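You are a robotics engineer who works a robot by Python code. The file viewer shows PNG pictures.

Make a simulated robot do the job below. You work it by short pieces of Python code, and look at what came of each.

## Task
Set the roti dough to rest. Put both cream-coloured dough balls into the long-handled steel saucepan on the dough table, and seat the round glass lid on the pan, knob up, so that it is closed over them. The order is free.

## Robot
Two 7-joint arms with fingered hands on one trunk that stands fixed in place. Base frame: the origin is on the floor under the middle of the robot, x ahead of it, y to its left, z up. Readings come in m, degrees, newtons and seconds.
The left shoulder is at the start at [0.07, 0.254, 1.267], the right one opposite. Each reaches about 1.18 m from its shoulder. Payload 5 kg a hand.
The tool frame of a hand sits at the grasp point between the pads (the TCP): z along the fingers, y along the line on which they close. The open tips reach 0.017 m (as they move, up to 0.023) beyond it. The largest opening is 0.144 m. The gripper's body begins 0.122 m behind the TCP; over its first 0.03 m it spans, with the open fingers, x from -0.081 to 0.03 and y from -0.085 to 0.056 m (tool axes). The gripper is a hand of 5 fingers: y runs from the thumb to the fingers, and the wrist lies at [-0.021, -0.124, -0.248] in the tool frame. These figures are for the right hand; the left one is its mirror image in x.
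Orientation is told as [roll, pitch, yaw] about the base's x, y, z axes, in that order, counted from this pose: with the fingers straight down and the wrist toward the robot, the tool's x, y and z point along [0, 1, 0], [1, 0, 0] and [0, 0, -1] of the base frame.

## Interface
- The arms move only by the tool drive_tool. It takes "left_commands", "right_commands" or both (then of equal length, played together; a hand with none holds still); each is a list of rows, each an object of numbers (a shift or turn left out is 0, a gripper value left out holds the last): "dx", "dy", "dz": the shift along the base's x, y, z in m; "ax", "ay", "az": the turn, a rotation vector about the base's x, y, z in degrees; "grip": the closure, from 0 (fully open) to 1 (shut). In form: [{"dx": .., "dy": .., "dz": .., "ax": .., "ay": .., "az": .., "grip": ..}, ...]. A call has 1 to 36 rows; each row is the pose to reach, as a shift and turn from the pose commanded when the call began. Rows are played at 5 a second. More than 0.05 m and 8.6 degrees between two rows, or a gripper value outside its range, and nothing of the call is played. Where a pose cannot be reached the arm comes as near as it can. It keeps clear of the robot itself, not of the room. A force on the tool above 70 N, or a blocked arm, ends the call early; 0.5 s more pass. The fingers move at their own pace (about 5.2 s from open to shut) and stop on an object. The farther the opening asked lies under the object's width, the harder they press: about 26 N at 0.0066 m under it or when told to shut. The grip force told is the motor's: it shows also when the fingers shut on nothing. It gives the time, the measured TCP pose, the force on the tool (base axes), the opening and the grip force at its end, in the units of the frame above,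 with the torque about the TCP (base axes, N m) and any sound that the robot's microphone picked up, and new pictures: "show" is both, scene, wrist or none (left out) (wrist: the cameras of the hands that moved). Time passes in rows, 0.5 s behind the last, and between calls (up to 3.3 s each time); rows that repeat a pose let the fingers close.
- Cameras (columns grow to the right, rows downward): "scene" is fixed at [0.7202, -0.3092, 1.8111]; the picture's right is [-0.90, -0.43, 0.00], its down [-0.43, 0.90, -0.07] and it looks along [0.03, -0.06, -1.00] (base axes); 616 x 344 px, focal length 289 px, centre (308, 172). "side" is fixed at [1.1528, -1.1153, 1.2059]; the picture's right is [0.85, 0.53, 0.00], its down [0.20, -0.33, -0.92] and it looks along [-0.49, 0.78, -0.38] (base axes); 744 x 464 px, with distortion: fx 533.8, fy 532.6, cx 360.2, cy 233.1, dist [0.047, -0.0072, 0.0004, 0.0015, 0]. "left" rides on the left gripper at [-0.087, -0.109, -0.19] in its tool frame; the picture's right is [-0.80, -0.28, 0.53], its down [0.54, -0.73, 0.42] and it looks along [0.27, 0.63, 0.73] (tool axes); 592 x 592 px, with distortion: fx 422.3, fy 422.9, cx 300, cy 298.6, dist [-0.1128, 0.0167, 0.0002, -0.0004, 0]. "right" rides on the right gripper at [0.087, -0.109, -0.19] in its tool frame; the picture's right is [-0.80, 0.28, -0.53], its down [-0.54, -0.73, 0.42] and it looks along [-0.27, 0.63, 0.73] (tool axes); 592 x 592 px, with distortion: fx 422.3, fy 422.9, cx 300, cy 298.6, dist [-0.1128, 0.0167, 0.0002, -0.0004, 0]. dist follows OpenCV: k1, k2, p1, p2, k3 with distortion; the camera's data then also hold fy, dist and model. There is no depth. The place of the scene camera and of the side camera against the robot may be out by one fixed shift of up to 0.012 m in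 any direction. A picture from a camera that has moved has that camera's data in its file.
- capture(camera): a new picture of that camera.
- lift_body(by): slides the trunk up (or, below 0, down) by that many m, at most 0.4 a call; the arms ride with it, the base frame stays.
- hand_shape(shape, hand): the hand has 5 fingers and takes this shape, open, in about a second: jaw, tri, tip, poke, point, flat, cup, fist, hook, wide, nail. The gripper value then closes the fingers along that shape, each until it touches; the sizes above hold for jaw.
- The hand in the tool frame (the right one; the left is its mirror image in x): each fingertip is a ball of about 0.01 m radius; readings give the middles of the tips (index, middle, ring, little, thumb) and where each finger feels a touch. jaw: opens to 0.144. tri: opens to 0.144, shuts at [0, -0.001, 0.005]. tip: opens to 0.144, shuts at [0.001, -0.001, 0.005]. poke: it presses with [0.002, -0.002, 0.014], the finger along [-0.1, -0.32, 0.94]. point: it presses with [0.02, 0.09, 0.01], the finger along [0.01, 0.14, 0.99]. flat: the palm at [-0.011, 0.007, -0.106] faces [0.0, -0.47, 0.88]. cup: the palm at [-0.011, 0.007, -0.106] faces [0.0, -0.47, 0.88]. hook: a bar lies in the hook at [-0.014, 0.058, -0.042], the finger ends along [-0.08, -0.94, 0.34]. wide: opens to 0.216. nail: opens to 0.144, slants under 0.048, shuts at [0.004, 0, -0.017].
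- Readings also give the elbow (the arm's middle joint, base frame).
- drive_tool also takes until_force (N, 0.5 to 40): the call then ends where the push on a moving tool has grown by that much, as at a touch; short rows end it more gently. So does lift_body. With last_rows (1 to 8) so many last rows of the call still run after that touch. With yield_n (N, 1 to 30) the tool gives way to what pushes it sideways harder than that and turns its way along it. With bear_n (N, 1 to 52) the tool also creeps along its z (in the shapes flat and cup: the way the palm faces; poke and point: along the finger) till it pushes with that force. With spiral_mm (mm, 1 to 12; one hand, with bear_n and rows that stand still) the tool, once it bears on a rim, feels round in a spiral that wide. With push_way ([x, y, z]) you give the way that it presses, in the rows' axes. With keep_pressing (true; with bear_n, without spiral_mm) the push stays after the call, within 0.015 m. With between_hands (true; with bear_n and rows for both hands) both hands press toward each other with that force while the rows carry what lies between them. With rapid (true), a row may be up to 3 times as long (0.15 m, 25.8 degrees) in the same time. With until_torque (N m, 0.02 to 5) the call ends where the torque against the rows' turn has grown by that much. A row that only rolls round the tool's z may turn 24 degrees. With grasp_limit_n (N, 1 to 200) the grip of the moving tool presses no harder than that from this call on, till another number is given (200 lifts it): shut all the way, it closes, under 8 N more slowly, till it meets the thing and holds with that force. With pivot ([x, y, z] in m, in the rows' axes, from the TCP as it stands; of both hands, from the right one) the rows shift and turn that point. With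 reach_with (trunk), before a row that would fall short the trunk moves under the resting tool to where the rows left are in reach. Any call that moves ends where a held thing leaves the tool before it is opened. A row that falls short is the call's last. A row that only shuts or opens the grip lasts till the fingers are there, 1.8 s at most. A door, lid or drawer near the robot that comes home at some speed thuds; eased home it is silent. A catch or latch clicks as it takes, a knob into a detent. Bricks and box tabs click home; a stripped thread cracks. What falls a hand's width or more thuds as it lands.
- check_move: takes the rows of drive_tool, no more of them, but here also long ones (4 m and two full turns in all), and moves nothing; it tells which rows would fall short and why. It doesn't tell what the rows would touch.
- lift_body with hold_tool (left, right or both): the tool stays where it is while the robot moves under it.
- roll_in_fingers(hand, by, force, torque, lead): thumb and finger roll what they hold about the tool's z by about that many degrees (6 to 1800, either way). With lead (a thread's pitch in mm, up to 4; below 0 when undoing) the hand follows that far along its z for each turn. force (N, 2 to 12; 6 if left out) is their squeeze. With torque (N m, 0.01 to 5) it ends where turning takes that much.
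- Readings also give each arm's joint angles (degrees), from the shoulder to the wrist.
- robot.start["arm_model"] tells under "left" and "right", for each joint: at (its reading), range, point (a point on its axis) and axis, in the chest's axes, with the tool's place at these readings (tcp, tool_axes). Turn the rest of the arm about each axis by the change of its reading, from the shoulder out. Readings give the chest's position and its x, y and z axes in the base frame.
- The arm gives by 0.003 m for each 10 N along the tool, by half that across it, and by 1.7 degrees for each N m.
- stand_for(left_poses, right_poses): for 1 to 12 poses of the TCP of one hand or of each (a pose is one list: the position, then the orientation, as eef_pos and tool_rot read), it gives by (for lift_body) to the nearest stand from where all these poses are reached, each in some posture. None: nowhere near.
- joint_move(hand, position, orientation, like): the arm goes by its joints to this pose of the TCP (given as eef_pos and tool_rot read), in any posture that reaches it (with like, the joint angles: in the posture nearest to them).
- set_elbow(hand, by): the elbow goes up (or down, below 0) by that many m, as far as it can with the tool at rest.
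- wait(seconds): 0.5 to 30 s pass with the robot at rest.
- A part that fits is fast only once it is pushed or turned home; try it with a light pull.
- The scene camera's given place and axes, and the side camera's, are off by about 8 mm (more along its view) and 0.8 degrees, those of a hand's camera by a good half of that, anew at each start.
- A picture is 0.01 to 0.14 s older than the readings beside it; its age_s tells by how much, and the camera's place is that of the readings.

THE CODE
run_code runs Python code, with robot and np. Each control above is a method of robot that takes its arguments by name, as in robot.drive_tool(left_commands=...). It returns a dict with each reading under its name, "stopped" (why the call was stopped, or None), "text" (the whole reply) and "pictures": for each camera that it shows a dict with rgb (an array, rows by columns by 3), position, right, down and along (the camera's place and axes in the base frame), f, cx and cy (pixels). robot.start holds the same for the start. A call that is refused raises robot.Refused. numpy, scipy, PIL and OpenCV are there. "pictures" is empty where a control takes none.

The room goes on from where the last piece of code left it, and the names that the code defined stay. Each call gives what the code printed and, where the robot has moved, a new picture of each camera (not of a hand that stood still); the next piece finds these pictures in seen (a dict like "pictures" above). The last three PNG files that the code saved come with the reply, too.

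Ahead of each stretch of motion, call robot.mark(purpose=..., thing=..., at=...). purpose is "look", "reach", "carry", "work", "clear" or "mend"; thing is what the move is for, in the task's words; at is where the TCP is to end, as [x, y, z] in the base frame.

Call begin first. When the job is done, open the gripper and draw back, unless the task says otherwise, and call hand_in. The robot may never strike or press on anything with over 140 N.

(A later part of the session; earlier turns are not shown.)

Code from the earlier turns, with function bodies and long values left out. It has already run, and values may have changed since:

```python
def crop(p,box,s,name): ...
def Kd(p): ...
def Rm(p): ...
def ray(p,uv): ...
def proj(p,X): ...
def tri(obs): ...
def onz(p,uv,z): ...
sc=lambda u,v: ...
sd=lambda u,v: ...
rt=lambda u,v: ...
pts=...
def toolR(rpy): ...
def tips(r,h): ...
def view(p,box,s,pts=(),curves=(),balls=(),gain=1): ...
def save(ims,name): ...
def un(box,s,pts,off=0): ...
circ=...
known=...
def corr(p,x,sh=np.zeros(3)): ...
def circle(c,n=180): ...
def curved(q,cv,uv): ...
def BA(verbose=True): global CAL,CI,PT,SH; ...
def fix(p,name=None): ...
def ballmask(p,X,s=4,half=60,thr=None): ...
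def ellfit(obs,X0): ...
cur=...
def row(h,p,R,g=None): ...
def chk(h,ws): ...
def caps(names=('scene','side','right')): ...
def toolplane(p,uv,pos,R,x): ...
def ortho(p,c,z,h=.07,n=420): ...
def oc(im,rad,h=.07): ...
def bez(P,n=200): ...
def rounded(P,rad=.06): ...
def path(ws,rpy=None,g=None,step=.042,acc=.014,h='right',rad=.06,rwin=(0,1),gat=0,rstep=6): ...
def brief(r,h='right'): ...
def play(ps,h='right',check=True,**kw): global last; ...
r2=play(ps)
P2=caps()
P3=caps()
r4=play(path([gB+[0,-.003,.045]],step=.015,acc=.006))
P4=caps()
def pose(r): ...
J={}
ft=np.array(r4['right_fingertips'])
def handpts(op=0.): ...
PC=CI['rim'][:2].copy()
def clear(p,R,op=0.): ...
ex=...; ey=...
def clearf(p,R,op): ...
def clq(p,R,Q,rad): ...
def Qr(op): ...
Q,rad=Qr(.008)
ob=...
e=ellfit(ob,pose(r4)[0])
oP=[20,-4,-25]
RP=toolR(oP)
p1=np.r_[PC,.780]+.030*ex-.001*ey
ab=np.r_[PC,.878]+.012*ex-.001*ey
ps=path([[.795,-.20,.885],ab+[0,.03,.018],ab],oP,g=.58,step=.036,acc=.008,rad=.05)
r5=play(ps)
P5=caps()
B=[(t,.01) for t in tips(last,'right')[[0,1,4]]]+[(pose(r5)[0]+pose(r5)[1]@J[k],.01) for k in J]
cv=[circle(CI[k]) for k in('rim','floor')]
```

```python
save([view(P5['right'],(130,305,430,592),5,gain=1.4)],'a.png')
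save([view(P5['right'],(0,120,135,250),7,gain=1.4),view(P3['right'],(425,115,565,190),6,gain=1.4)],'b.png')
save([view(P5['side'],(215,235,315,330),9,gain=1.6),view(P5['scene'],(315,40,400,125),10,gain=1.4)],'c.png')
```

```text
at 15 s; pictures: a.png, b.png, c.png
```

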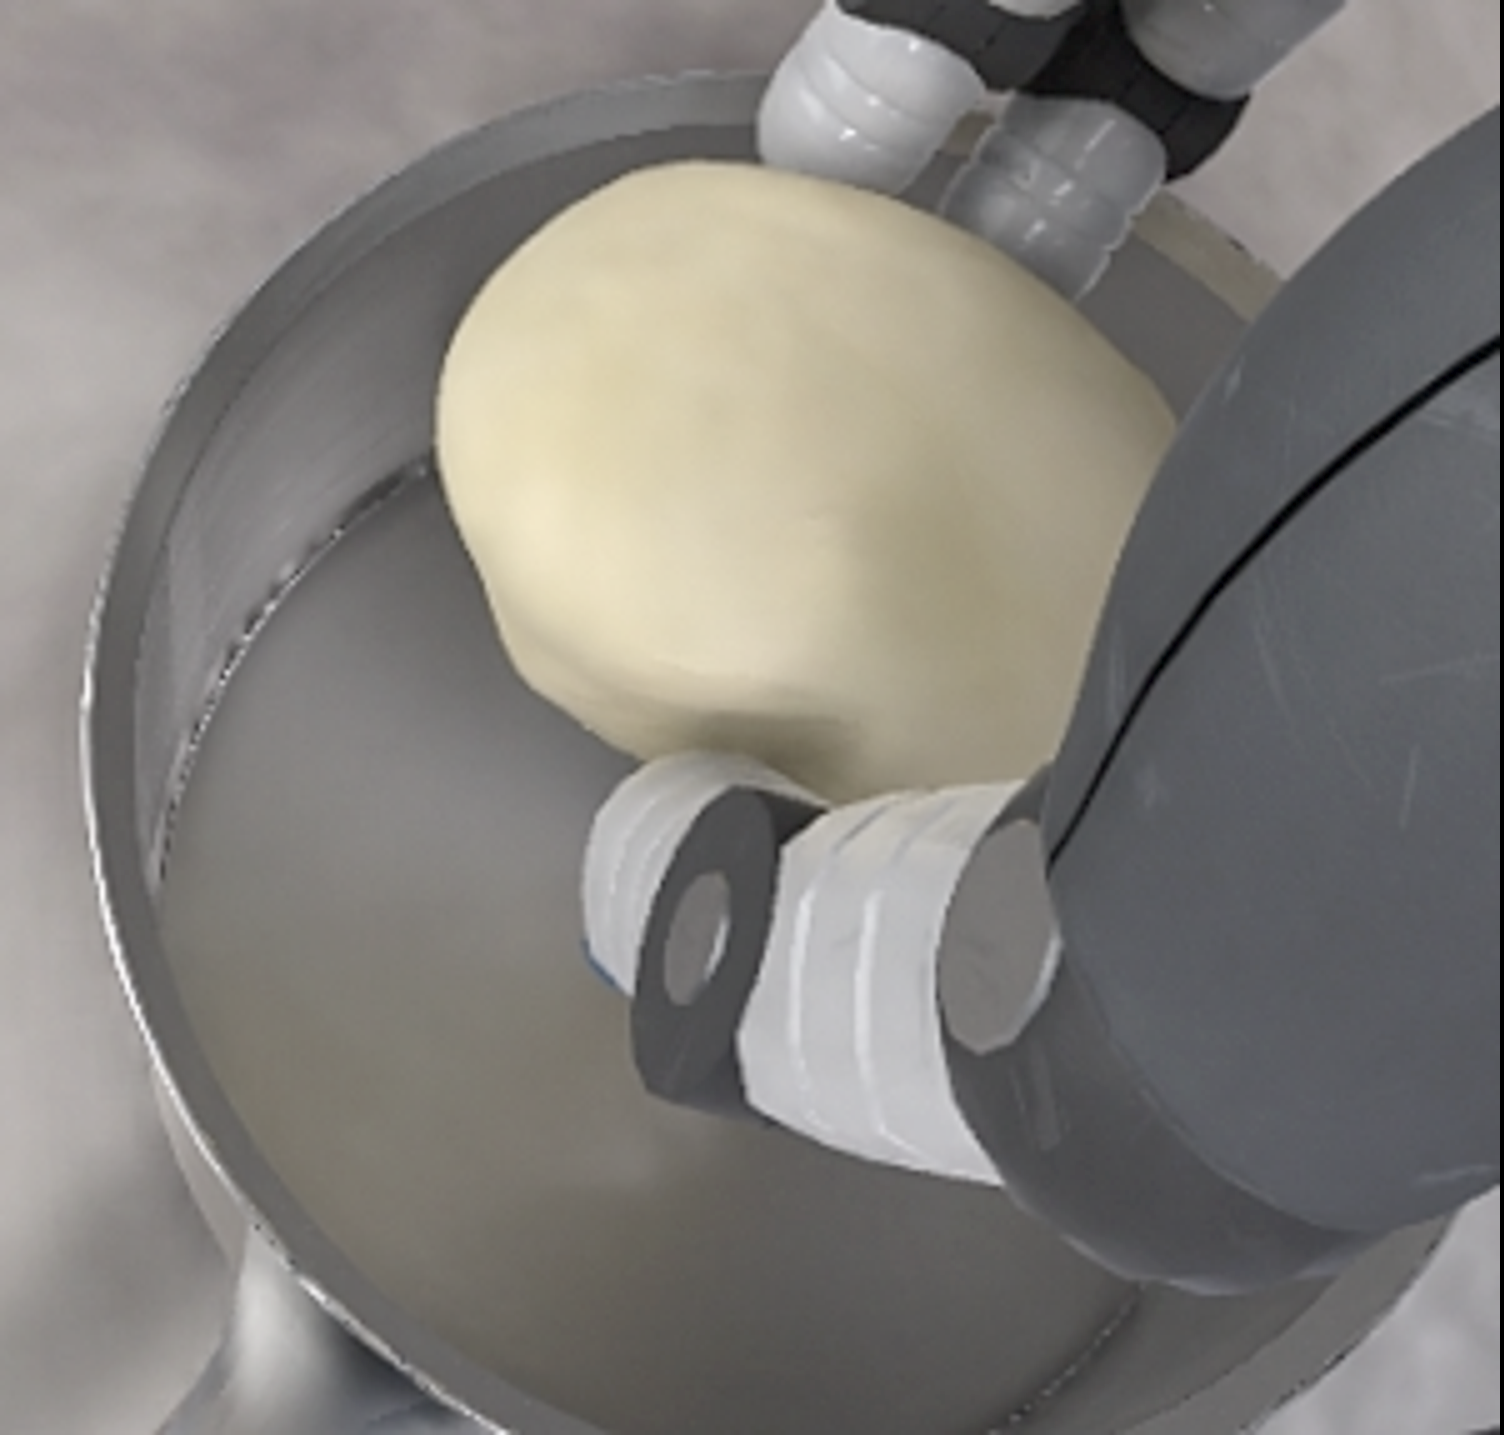

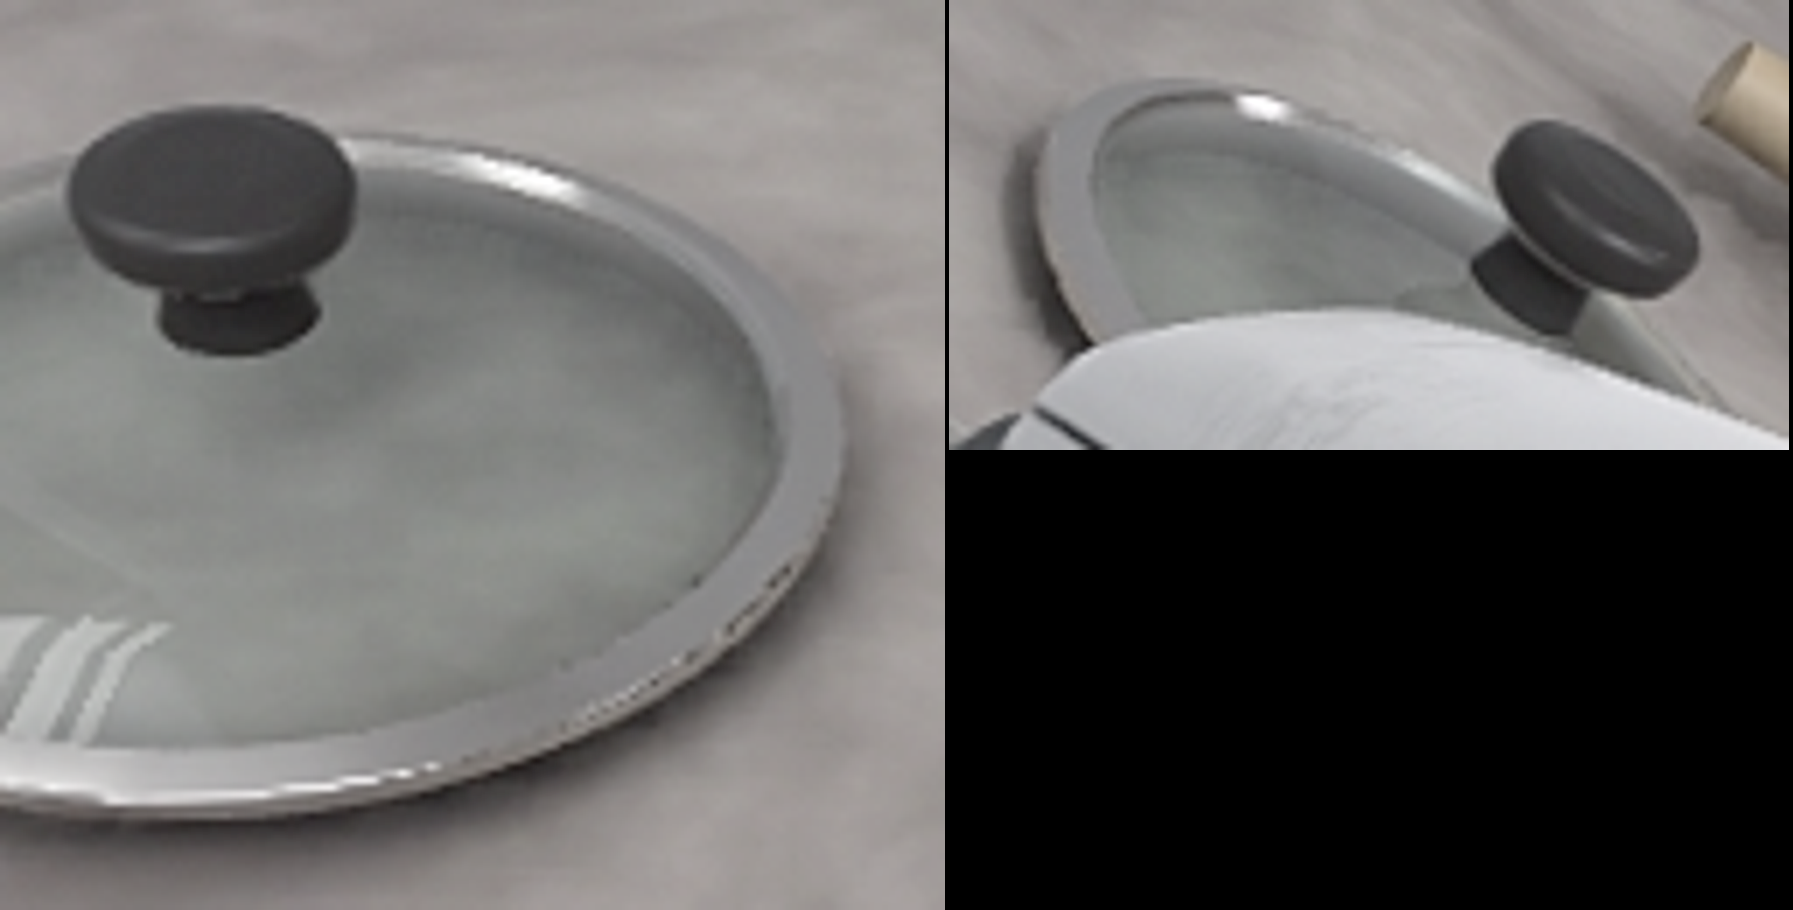

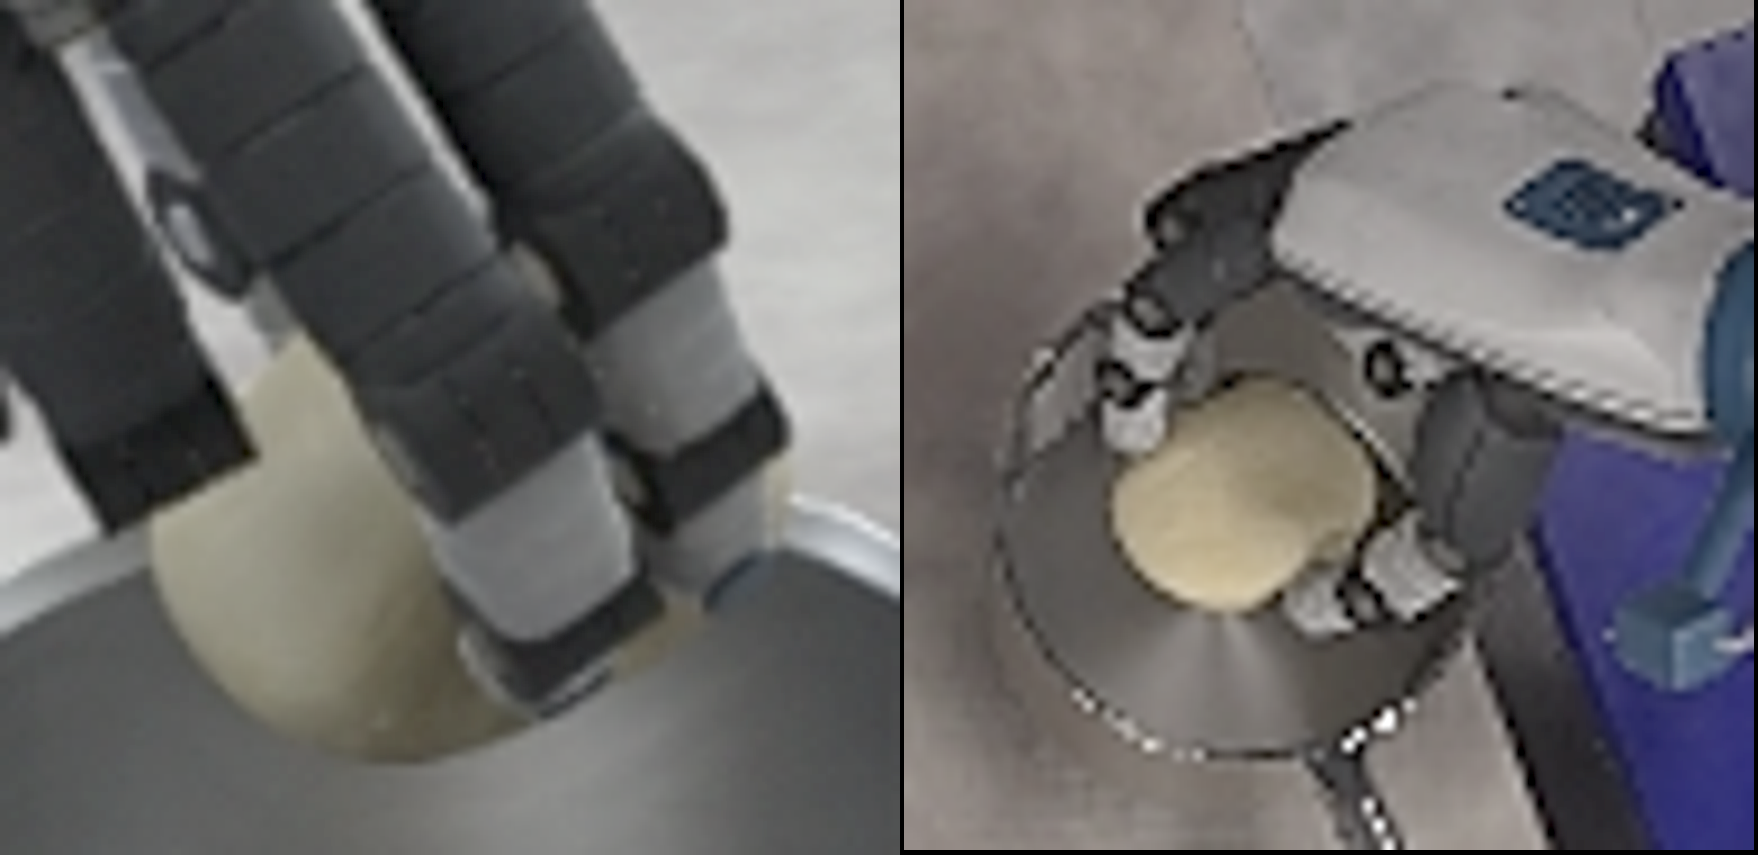

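```python
W5=P5['right']
circ['rim'][1].append((W5,un((130,305),5,[(720,72),(560,98),(400,170),(230,325),(120,540),(85,720),(112,950),(220,1180),(400,1362),(1330,1365),(1440,1235),(1230,238)])))
circ['riminner'][1].append((W5,un((130,305),5,[(720,124),(560,150),(400,222),(230,395),(136,700),(165,930),(300,1210),(1200,283),(1240,1372)])))
circ['floor'][1].append((W5,un((130,305),5,[(410,472),(300,570),(210,705),(165,860),(1020,1418),(1120,1315)])))
circ['lid'][1].append((W5,un((0,120),7,[(400,135),(600,178),(770,285),(845,430),(790,570),(620,700),(400,775),(150,803)])))
circ['lid'][1].append((P3['right'],un((425,115),6,[(1040,190),(1075,110),(1170,78),(1300,103),(1420,158),(1075,310)],949)))
circ['lidin'][1].append((W5,un((0,120),7,[(783,440),(700,580),(560,675),(380,732),(180,748),(740,300)])))
pts['knob']+=[(W5,un((0,120),7,[(210,168)])[0]),(P3['right'],un((425,115),6,[(1612,190)],949)[0])]
for r_,P_,i,uv in((r2,P2,0,un((0,100),2,[(1426,398)],804)[0]),(r2,P2,1,un((0,100),2,[(1489,441)],804)[0]),(r5,P5,0,un((130,305),5,[(842,122)])[0])):
    known.append((P_['right'],uv,tips(r_,'right')[i],1.5))
known.append((P2['side'],un((380,130),5,[(497,480)])[0],tips(r2,'right')[1],1))
BA()
PC=CI['rim'][:2].copy()
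p5,R5=pose(r5);T=lambda X:(R5.T@(X-p5)).round(4)
f5={k:fix(v) for k,v in P5.items()}
for n,a,b in(('iPIP',(1148,310),(1496,293)),('iDIP',(1115,383),(1418,383)),('tIP',(1364,603),(1346,785))):
    X,e=tri([(f5['scene'],un((315,40),10,[a],904)[0]),(f5['right'],un((0,100),2,[b],804)[0])]);print(n,T(X),e)
print('mPIP',toolplane(f5['scene'],un((315,40),10,[(1172,228)],904)[0],p5,R5,-.004))
ob=[(W5,un((130,305),5,[(437,420),(490,280),(600,190),(720,160),(900,203),(1080,315),(1170,410),(480,570),(530,680),(620,748)])),
    (P5['side'],un((215,235),9,[(150,550),(190,650),(280,730),(400,763),(520,730),(640,668),(795,480),(290,340)])),
    (P5['scene'],un((315,40),10,[(1112,510),(1150,580),(1230,612),(1350,545),(1376,490),(1335,415),(1260,377),(1180,412)],904))]
e=ellfit(ob,p5);print(e,T(e[0][:3]),e[0][:3]-p5)
```

```text
cost 58.191464753246 294 sh [-0.0074  0.0004 -0.0028]
scene [ 0.0013  0.0012 -0.0026] [ 0.4   0.01 -0.16]
side [-0.0025  0.0022  0.0058] [ 0.2  -0.46  0.35]
right [ 0.0002 -0.001   0.0157] [-0.43  0.44  0.04]
left [ 0.0001 -0.0018  0.0029] [-0.3  -0.08 -0.18]
ballA [ 0.7928 -0.2954  0.7638] [0.002  0.002  0.0026] [[-0.4, 0.3], [-0.1, -0.6], [0.3, 0.6]]
ballB [ 0.7991 -0.1489  0.7668] [0.0021 0.0025 0.0035] [[0.6, 0.1], [-1.2, 0.3], [-0.9, -0.7]]
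knob [ 1.065  -0.4406  0.7989] [0.001  0.0009 0.0012] [[0.0, 0.4], [-0.1, 0.4], [0.6, -0.2], [-0.0, -0.1], [-0.4, -0.4]]
handle [ 0.5551 -0.5095  0.839 ] [0.0011 0.0009 0.0015] [[0.4, 0.0], [0.2, 0.2], [0.0, -0.2]]
tray1 [ 0.8301 -0.468   0.7647] [0.002  0.0019 0.0019] [[0.5, -0.6], [1.3, -0.3], [-0.7, 0.8]]
tray2 [ 1.0393 -0.2392  0.7646] [0.0022 0.0028 0.002 ] [[-0.7, 0.6], [1.2, -0.5], [2.3, 0.4]]
tray3 [0.7203 0.0449 0.7647] [0.0023 0.0028 0.0021] [[0.3, 0.0], [-0.9, 0.6], [-0.6, -0.4]]
tray4 [ 0.5161 -0.1807  0.7646] [0.0029 0.0033 0.002 ] [[0.1, -0.2], [0.1, -0.7]]
panfloor [ 0.7321 -0.6783  0.744 ] [0.001  0.0008 0.0022] [[0.2, 0.4], [-0.0, -0.3]]
rim [ 0.7321 -0.6782  0.8339  0.0882] [0.0009 0.0007 0.001  0.0002] [0.45, 0.38, 0.21, 0.6]
riminner [ 0.732  -0.6782  0.8285  0.0835] [0.0009 0.0007 0.0011 0.0004] [0.4, 0.52, 0.77]
floor [ 0.7323 -0.6782  0.7477  0.0819] [0.0009 0.0007 0.0012 0.0004] [0.36, 0.34, 0.33, 0.54]
lid [ 1.0652 -0.4405  0.7523  0.0896] [0.0009 0.0009 0.0011 0.0003] [0.56, 0.45, 0.33, 0.34, 0.63]
lidin [ 1.0653 -0.4407  0.7521  0.0787] [0.001  0.0009 0.0012 0.0003] [0.82, 0.48, 0.54, 0.79]
iPIP [ 0.0276  0.0525 -0.0528] [array([-0.1,  0.2]), array([ 1.3, -0.1])]
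iDIP [ 0.0247  0.048  -0.0152] [array([0., 0.]), array([ 0.1, -0. ])]
tIP [ 0.0141 -0.0573 -0.0289] [array([ 0. , -0.1]), array([-0.7,  0.5])]
mPIP [-0.004       0.07065468 -0.04838599]
(array([ 0.7338, -0.6674,  0.8692,  0.0449,  0.0347,  0.0307,  0.8641]), np.float64(0.002880175317520388)) [-0.0043 -0.0024  0.0081] [-0.0022 -0.0004 -0.0092]
at 15 s; pictures: none, as the robot has not moved
```

```python
J.update(iPIP=np.array([.016,.053,-.053]),iDIP=np.array([.014,.048,-.015]),tIP=np.array([.002,-.057,-.029]),mPIP=np.array([-.014,.071,-.05]),tMCP=np.array([.002,-.06,-.076]))
ft=np.array(r5['right_fingertips'])
Q0,rad=Qr(0);Q,rad=Qr(.008)
for a in(.03,.035,.038):
    for pi in(0,-4):
        R=toolR([20,pi,-25])
        best=max((clq(np.r_[PC,.783]+a*ex+b*ey,R,Q,rad),b) for b in np.arange(-.016,.012,.001));p=np.r_[PC,.783]+a*ex+best[1]*ey
        print(a,pi,np.round(best,4),clear(p,R,.008),[round(1e3*clq(p5+(p-p5)*t,R,Q0,rad),1) for t in np.linspace(0,1,9)])
```

```text
0.03 0 [-0.0007 -0.003 ] {'i': 8, 'm': -1, 'r': 24, 'l': 6, 't': -1} [np.float64(48.0), np.float64(38.5), np.float64(29.9), np.float64(22.1), np.float64(16.2), np.float64(12.4), np.float64(8.5), np.float64(4.6), np.float64(2.5)]
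0.03 -4 [-0.0004  0.    ] {'i': 6, 'm': -1, 'r': 25, 'l': 7, 't': -1} [np.float64(47.7), np.float64(39.3), np.float64(32.1), np.float64(24.4), np.float64(17.1), np.float64(12.7), np.float64(8.1), np.float64(6.2), np.float64(2.7)]
0.035 0 [-0.0019 -0.002 ] {'i': 4, 'm': -2, 'r': 26, 'l': 10, 't': -2} [np.float64(48.0), np.float64(38.5), np.float64(29.7), np.float64(21.7), np.float64(15.5), np.float64(11.6), np.float64(7.6), np.float64(3.7), np.float64(1.3)]
0.035 -4 [-0.0012  0.    ] {'i': 3, 'm': -1, 'r': 29, 'l': 12, 't': -2} [np.float64(47.7), np.float64(39.2), np.float64(31.7), np.float64(24.3), np.float64(16.8), np.float64(12.0), np.float64(6.9), np.float64(5.2), np.float64(2.6)]
0.038 0 [-0.0024 -0.002 ] {'i': 2, 'm': -3, 'r': 28, 'l': 12, 't': -3} [np.float64(48.0), np.float64(38.5), np.float64(29.6), np.float64(21.6), np.float64(15.3), np.float64(11.4), np.float64(7.3), np.float64(3.5), np.float64(1.1)]
0.038 -4 [-0.0018  0.001 ] {'i': 1, 'm': -2, 'r': 30, 'l': 14, 't': -2} [np.float64(47.7), np.float64(39.1), np.float64(31.6), np.float64(24.0), np.float64(16.2), np.float64(11.8), np.float64(6.8), np.float64(4.8), np.float64(1.3)]
at 15 s; pictures: none, as the robot has not moved
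```

```python
p1=np.r_[PC,.783]+.036*ex
robot.mark(purpose='carry',thing='dough ball',at=p1.tolist())
mid=cur['right'][0]+(p1-cur['right'][0])*.55
r=play(path([p1],step=.015,acc=.008),until_force=3)
r6=last;P6=caps()
cv=[circle(CI[k]) for k in('rim','floor')]
save([view(fix(P6['side']),(160,210,360,440),4,curves=cv[:1],gain=1.3),view(fix(P6['scene']),(315,45,400,130),10,curves=cv[:1],gain=1.3)],'a.png')
save([view(fix(P6['right']),(100,100,592,592),2,curves=cv,gain=1.3)],'b.png')
```

```text
clock: 20.0
right_eef_pos: [0.7458, -0.647, 0.7876]
right_tool_rot: [19.9, -4.2, -25.0]
right_wrist_force: [1.0, -1.0, 1.6]
right_moment: [-0.06, -0.12, -0.02]
right_width: 0.0606
right_grip_force: 0.1
right_shape: tri
right_fingertips: [[0.0129, 0.0398, 0.0049], [-0.0121, 0.0408, 0.0066], [-0.0352, -0.0094, -0.0788], [-0.0504, -0.0125, -0.0881], [0.0003, -0.041, 0.0041]]
right_joint angles: [7.0, 55.1, -2.1, 86.3, 54.3, -47.7, 29.4]
right_elbow: [0.1364, -0.6343, 1.0039]
right joints allow a turn about the tool's z of: [160.0, -100.0]
chest position: [0.0062, -0.0035, 1.267]
stopped in row 8 (right hand): the force on the tool changed by as much as was asked; the commanded pose now lies on the row's line, as far along as the tool got
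stopped: stopped in row 8 (right hand): the force on the tool changed by as much as was asked; the commanded pose now lies on the row's line, as far along as the tool got | other hand [0.7572, -0.0201, 1.1056] [-0.9, 0.2, 0.8]
at 20 s; pictures: scene, right, side, a.png, b.png
```

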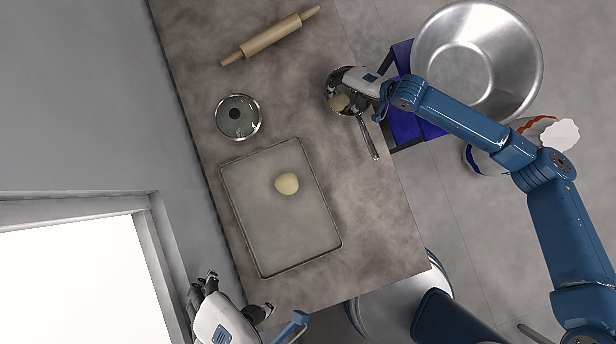

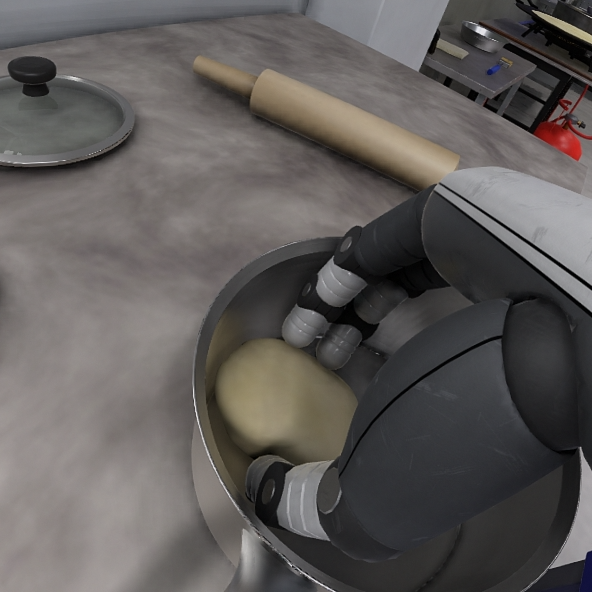

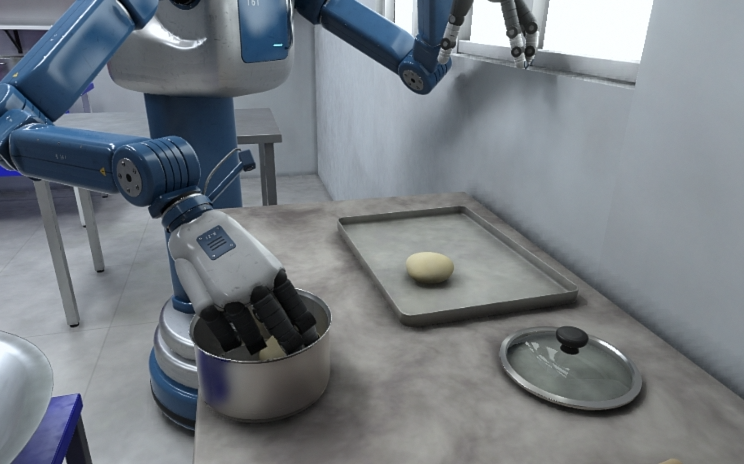

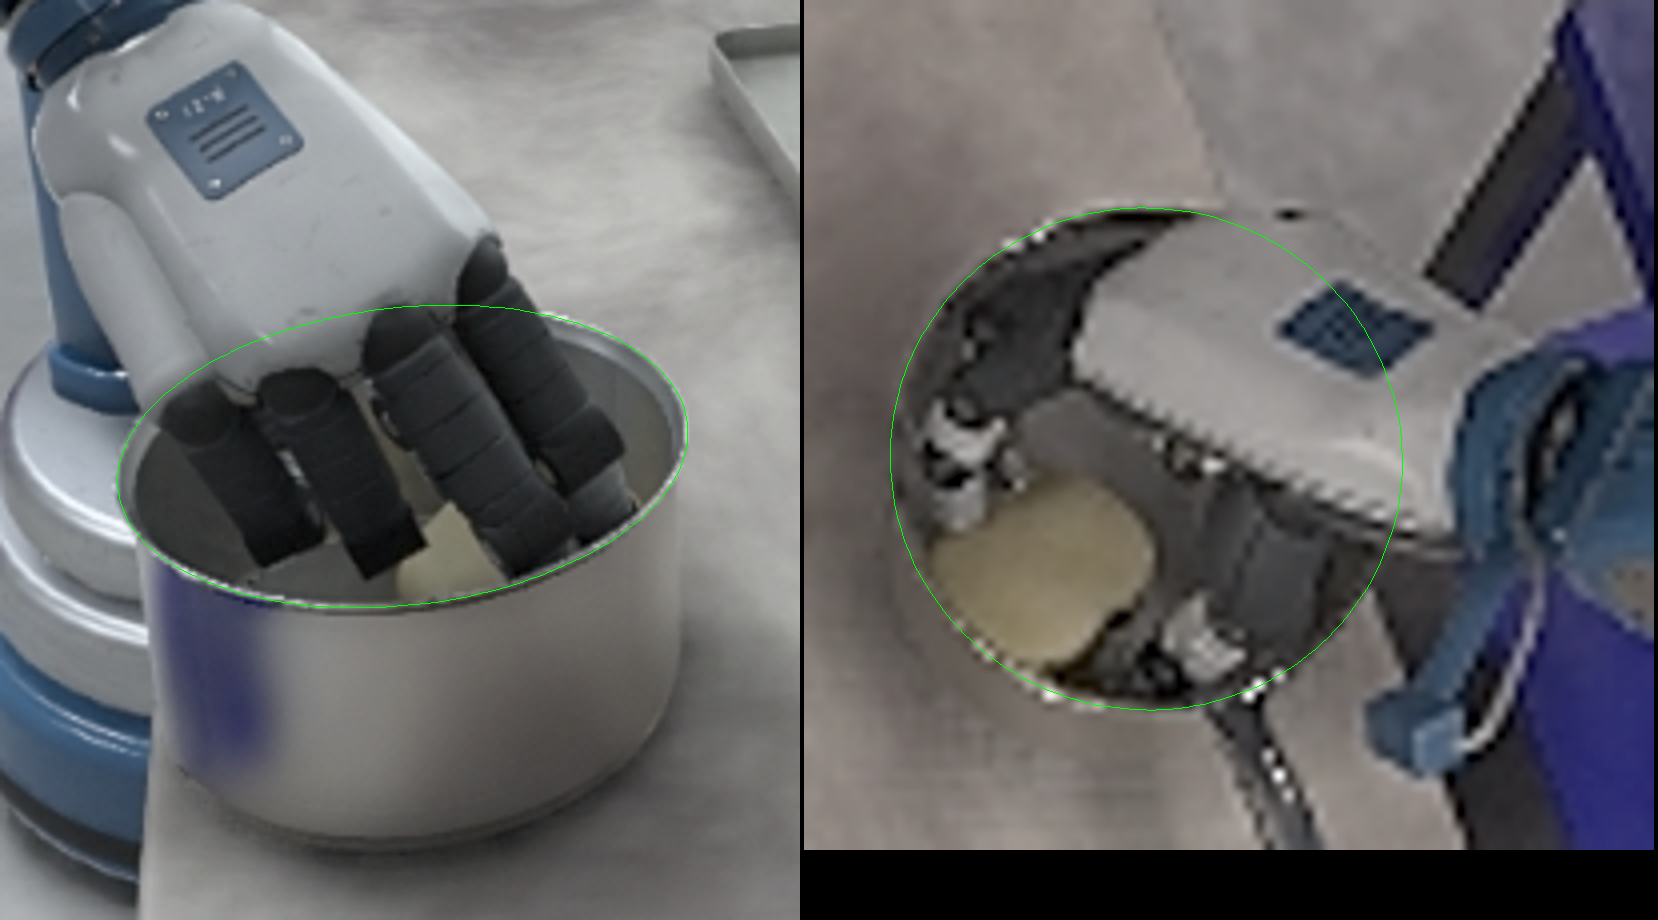

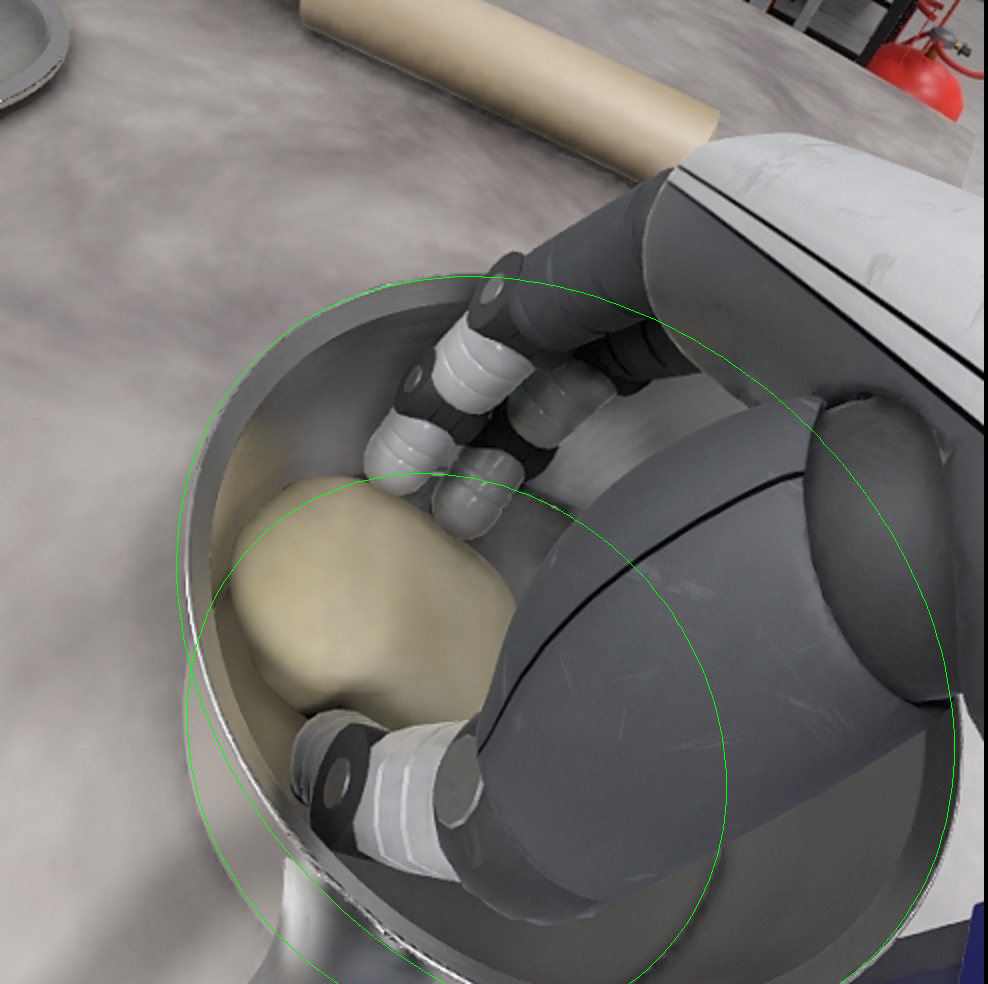

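```python
c0=cur['right'][0].copy()
oA=[-20,0,-30];RA=toolR(oA);gA=np.array([.7928,-.2964,.7665]);preA=gA-RA[:,2]*.065
out=np.r_[PC,.89]+.010*ex-.002*ey
print(robot.check_move(right_commands=[row('right',out,RP),row('right',preA-RA[:,2]*.07,RA),row('right',preA,RA),row('right',gA,RA),row('right',gA+[0,0,.12],RA),row('right',np.r_[PC,.89],toolR([-22,-4,-25])),row('right',np.r_[PC,.79]-.035*ex,toolR([-22,-4,-25]))])['text'])
robot.mark(purpose='clear',thing='dough ball',at=out.tolist())
c1=c0-.002*ey-.001*ex+[0,0,.002]
ps=[(c1,RP,.48),(c1+[0,0,.002],RP,.48)]
sv=cur['right'];cur['right']=[ps[-1][0],RP];ps+=path([c1+(out-c1)*.75],step=.02,acc=.006);cur['right']=sv
r7=play(ps);P7=caps()
save([view(fix(P7['side']),(160,210,360,440),4,curves=cv[:1],gain=1.3),view(fix(P7['scene']),(315,45,400,130),10,curves=cv[:1],gain=1.3)],'a.png')
```

```text
every row is in reach
right fingertips at the last pose, as now bent (base frame): [[0.758, -0.717, 0.783], [0.748, -0.739, 0.792], [0.701, -0.705, 0.876], [0.693, -0.714, 0.89], [0.679, -0.693, 0.784]]
clock: 22.1
right_eef_pos: [0.7361, -0.6634, 0.864]
right_tool_rot: [20.3, -3.8, -25.0]
right_wrist_force: [0.2, -0.6, 0.2]
right_moment: [-0.01, 0.01, -0.01]
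right_width: 0.0761
right_grip_force: 0.1
right_shape: tri
right_fingertips: [[0.0139, 0.0471, 0.0051], [-0.0116, 0.0477, 0.0057], [-0.0352, -0.0094, -0.0788], [-0.0504, -0.0125, -0.0881], [0.0001, -0.0494, 0.0041]]
right_joint angles: [6.4, 60.3, 2.0, 90.4, 58.9, -53.0, 31.0]
right_elbow: [0.13, -0.6615, 1.042]
right joints allow a turn about the tool's z of: [170.0, -110.0]
chest position: [0.0062, -0.0037, 1.267]
stopped: None | other hand [0.7573, -0.0202, 1.1057] [0.7, 0.4, -0.4]
at 22 s; pictures: scene, right, side, a.png
```

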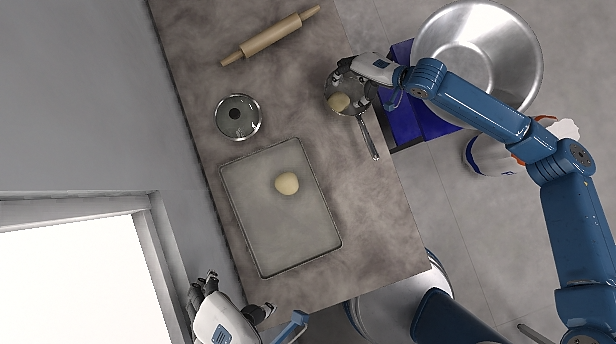

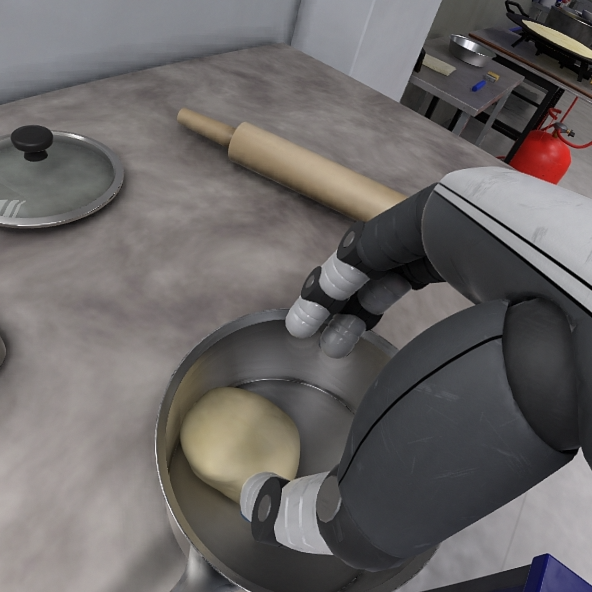

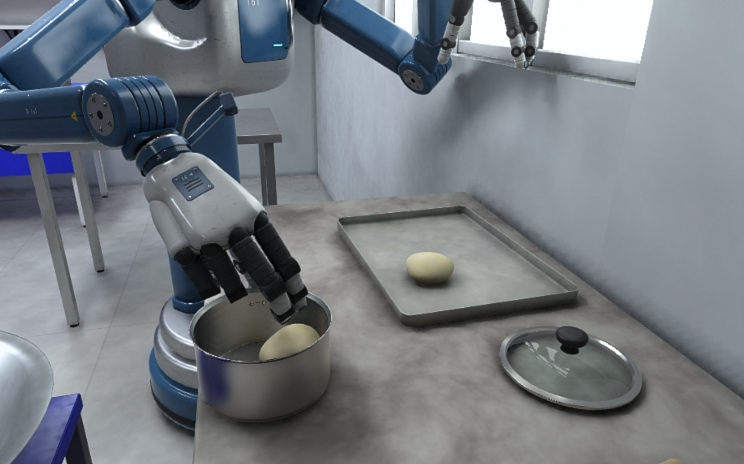

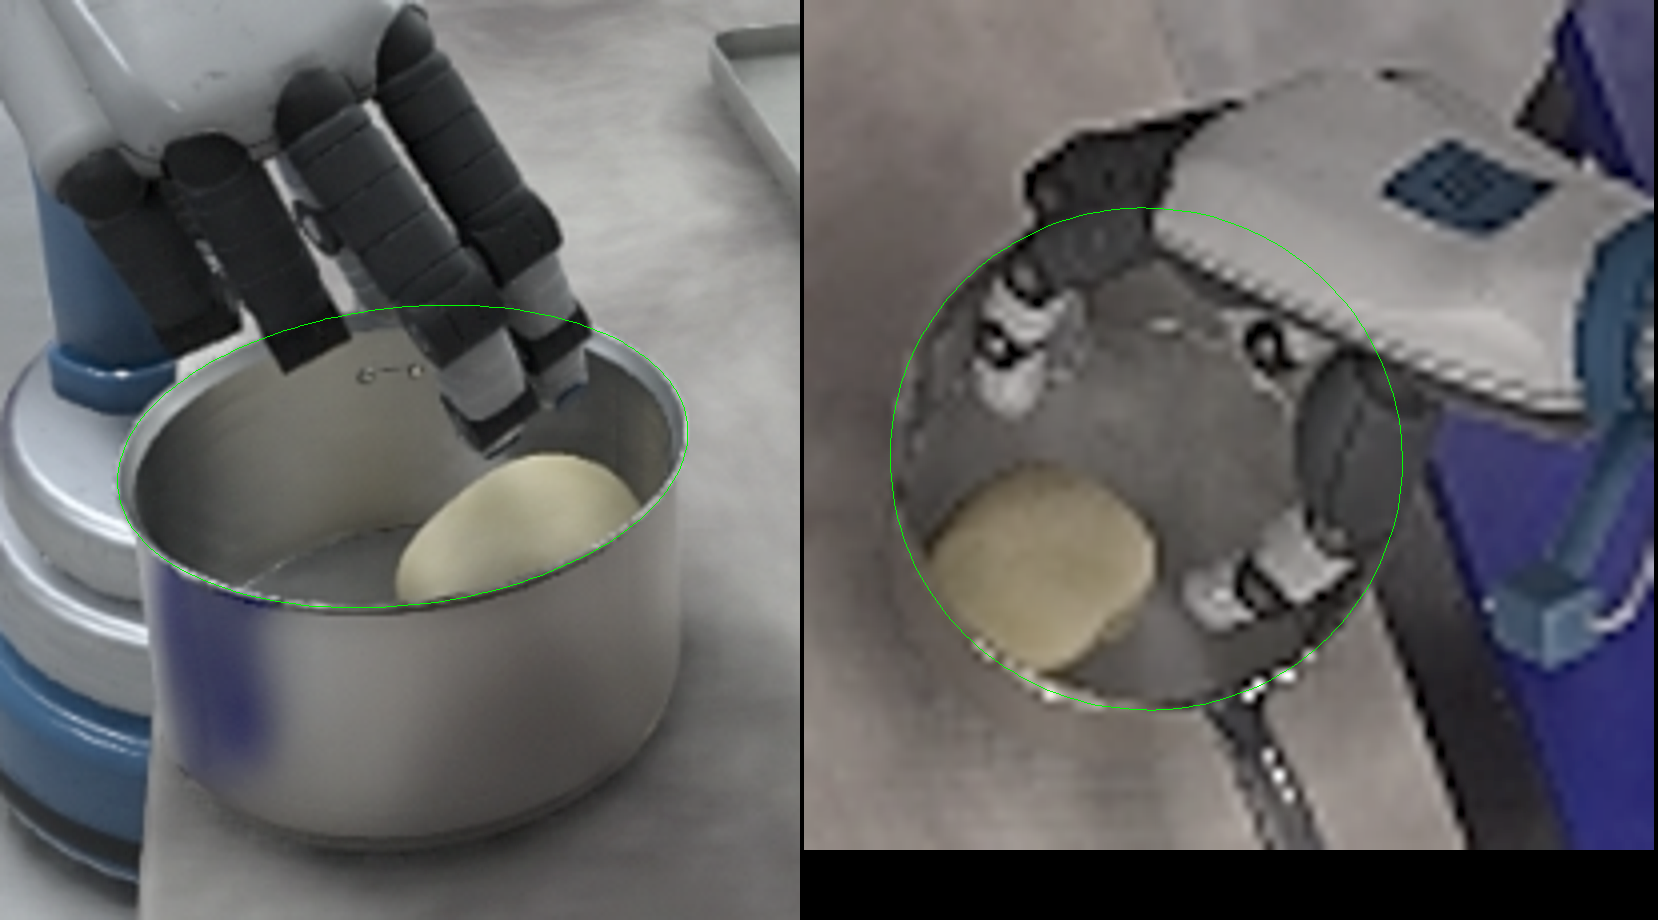

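```python
robot.mark(purpose='reach',thing='dough ball',at=gA.tolist())
ps=path([[.738,-.65,.90],preA+[0,-.01,.06],preA],oA,g=.22,rwin=(.08,.9),rad=.05);print(len(ps))
r8=play(ps);P8=caps()
B=[(t,.01) for t in tips(r8,'right')[[0,1,4]]]
save([view(fix(P8['side']),(350,130,530,310),5,balls=B,gain=1.3),view(fix(P8['right']),(0,100,450,592),2,balls=B,pts=[PT['ballA']],curves=[circle([*PT['ballA'],.042])],gain=1.3)],'a.png')
ob=[(P7['right'],[(181,437),(190,409),(222,387),(255,393),(290,416),(300,445),(297,472),(192,469),(215,487)]),
    (P7['side'],un((160,210),4,[(397,585),(420,528),(480,477),(555,454),(605,468),(635,497)])),
    (P7['scene'],un((315,45),10,[(932,565),(980,490),(1050,467),(1120,497),(1157,555),(1130,620),(1060,668)],804))]
e1=ellfit(ob,[.748,-.643,.775]);print(e1,(e1[0][:2]-PC)@ex[:2],(e1[0][:2]-PC)@ey[:2])
```

```text
13
clock: 25.2
right_eef_pos: [0.8042, -0.2764, 0.8278]
right_tool_rot: [-19.9, 0.0, -30.3]
right_wrist_force: [0.7, -0.7, 0.9]
right_moment: [-0.04, -0.03, -0.02]
right_width: 0.1138
right_grip_force: 0.1
right_shape: tri
right_fingertips: [[0.0125, 0.0656, 0.0057], [-0.0131, 0.0671, 0.006], [-0.0352, -0.0094, -0.0788], [-0.0504, -0.0125, -0.0881], [0.0, -0.0679, 0.004]]
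right_joint angles: [45.7, 25.0, -47.0, 89.9, 5.6, -106.8, 54.5]
right_elbow: [0.4001, -0.4261, 0.9818]
right joints allow a turn about the tool's z of: [20.0, -160.0]
chest position: [0.0086, -0.0012, 1.2658]
stopped: None | other hand [0.7573, -0.0198, 1.1056] [-0.6, -0.5, -0.2]
(array([ 0.7515, -0.6452,  0.7738,  0.0429,  0.0351,  0.0346,  0.9499]), np.float64(0.001877529115887557)) 0.03808546742051662 0.00366021085294862
at 25 s; pictures: scene, right, side, a.png
```

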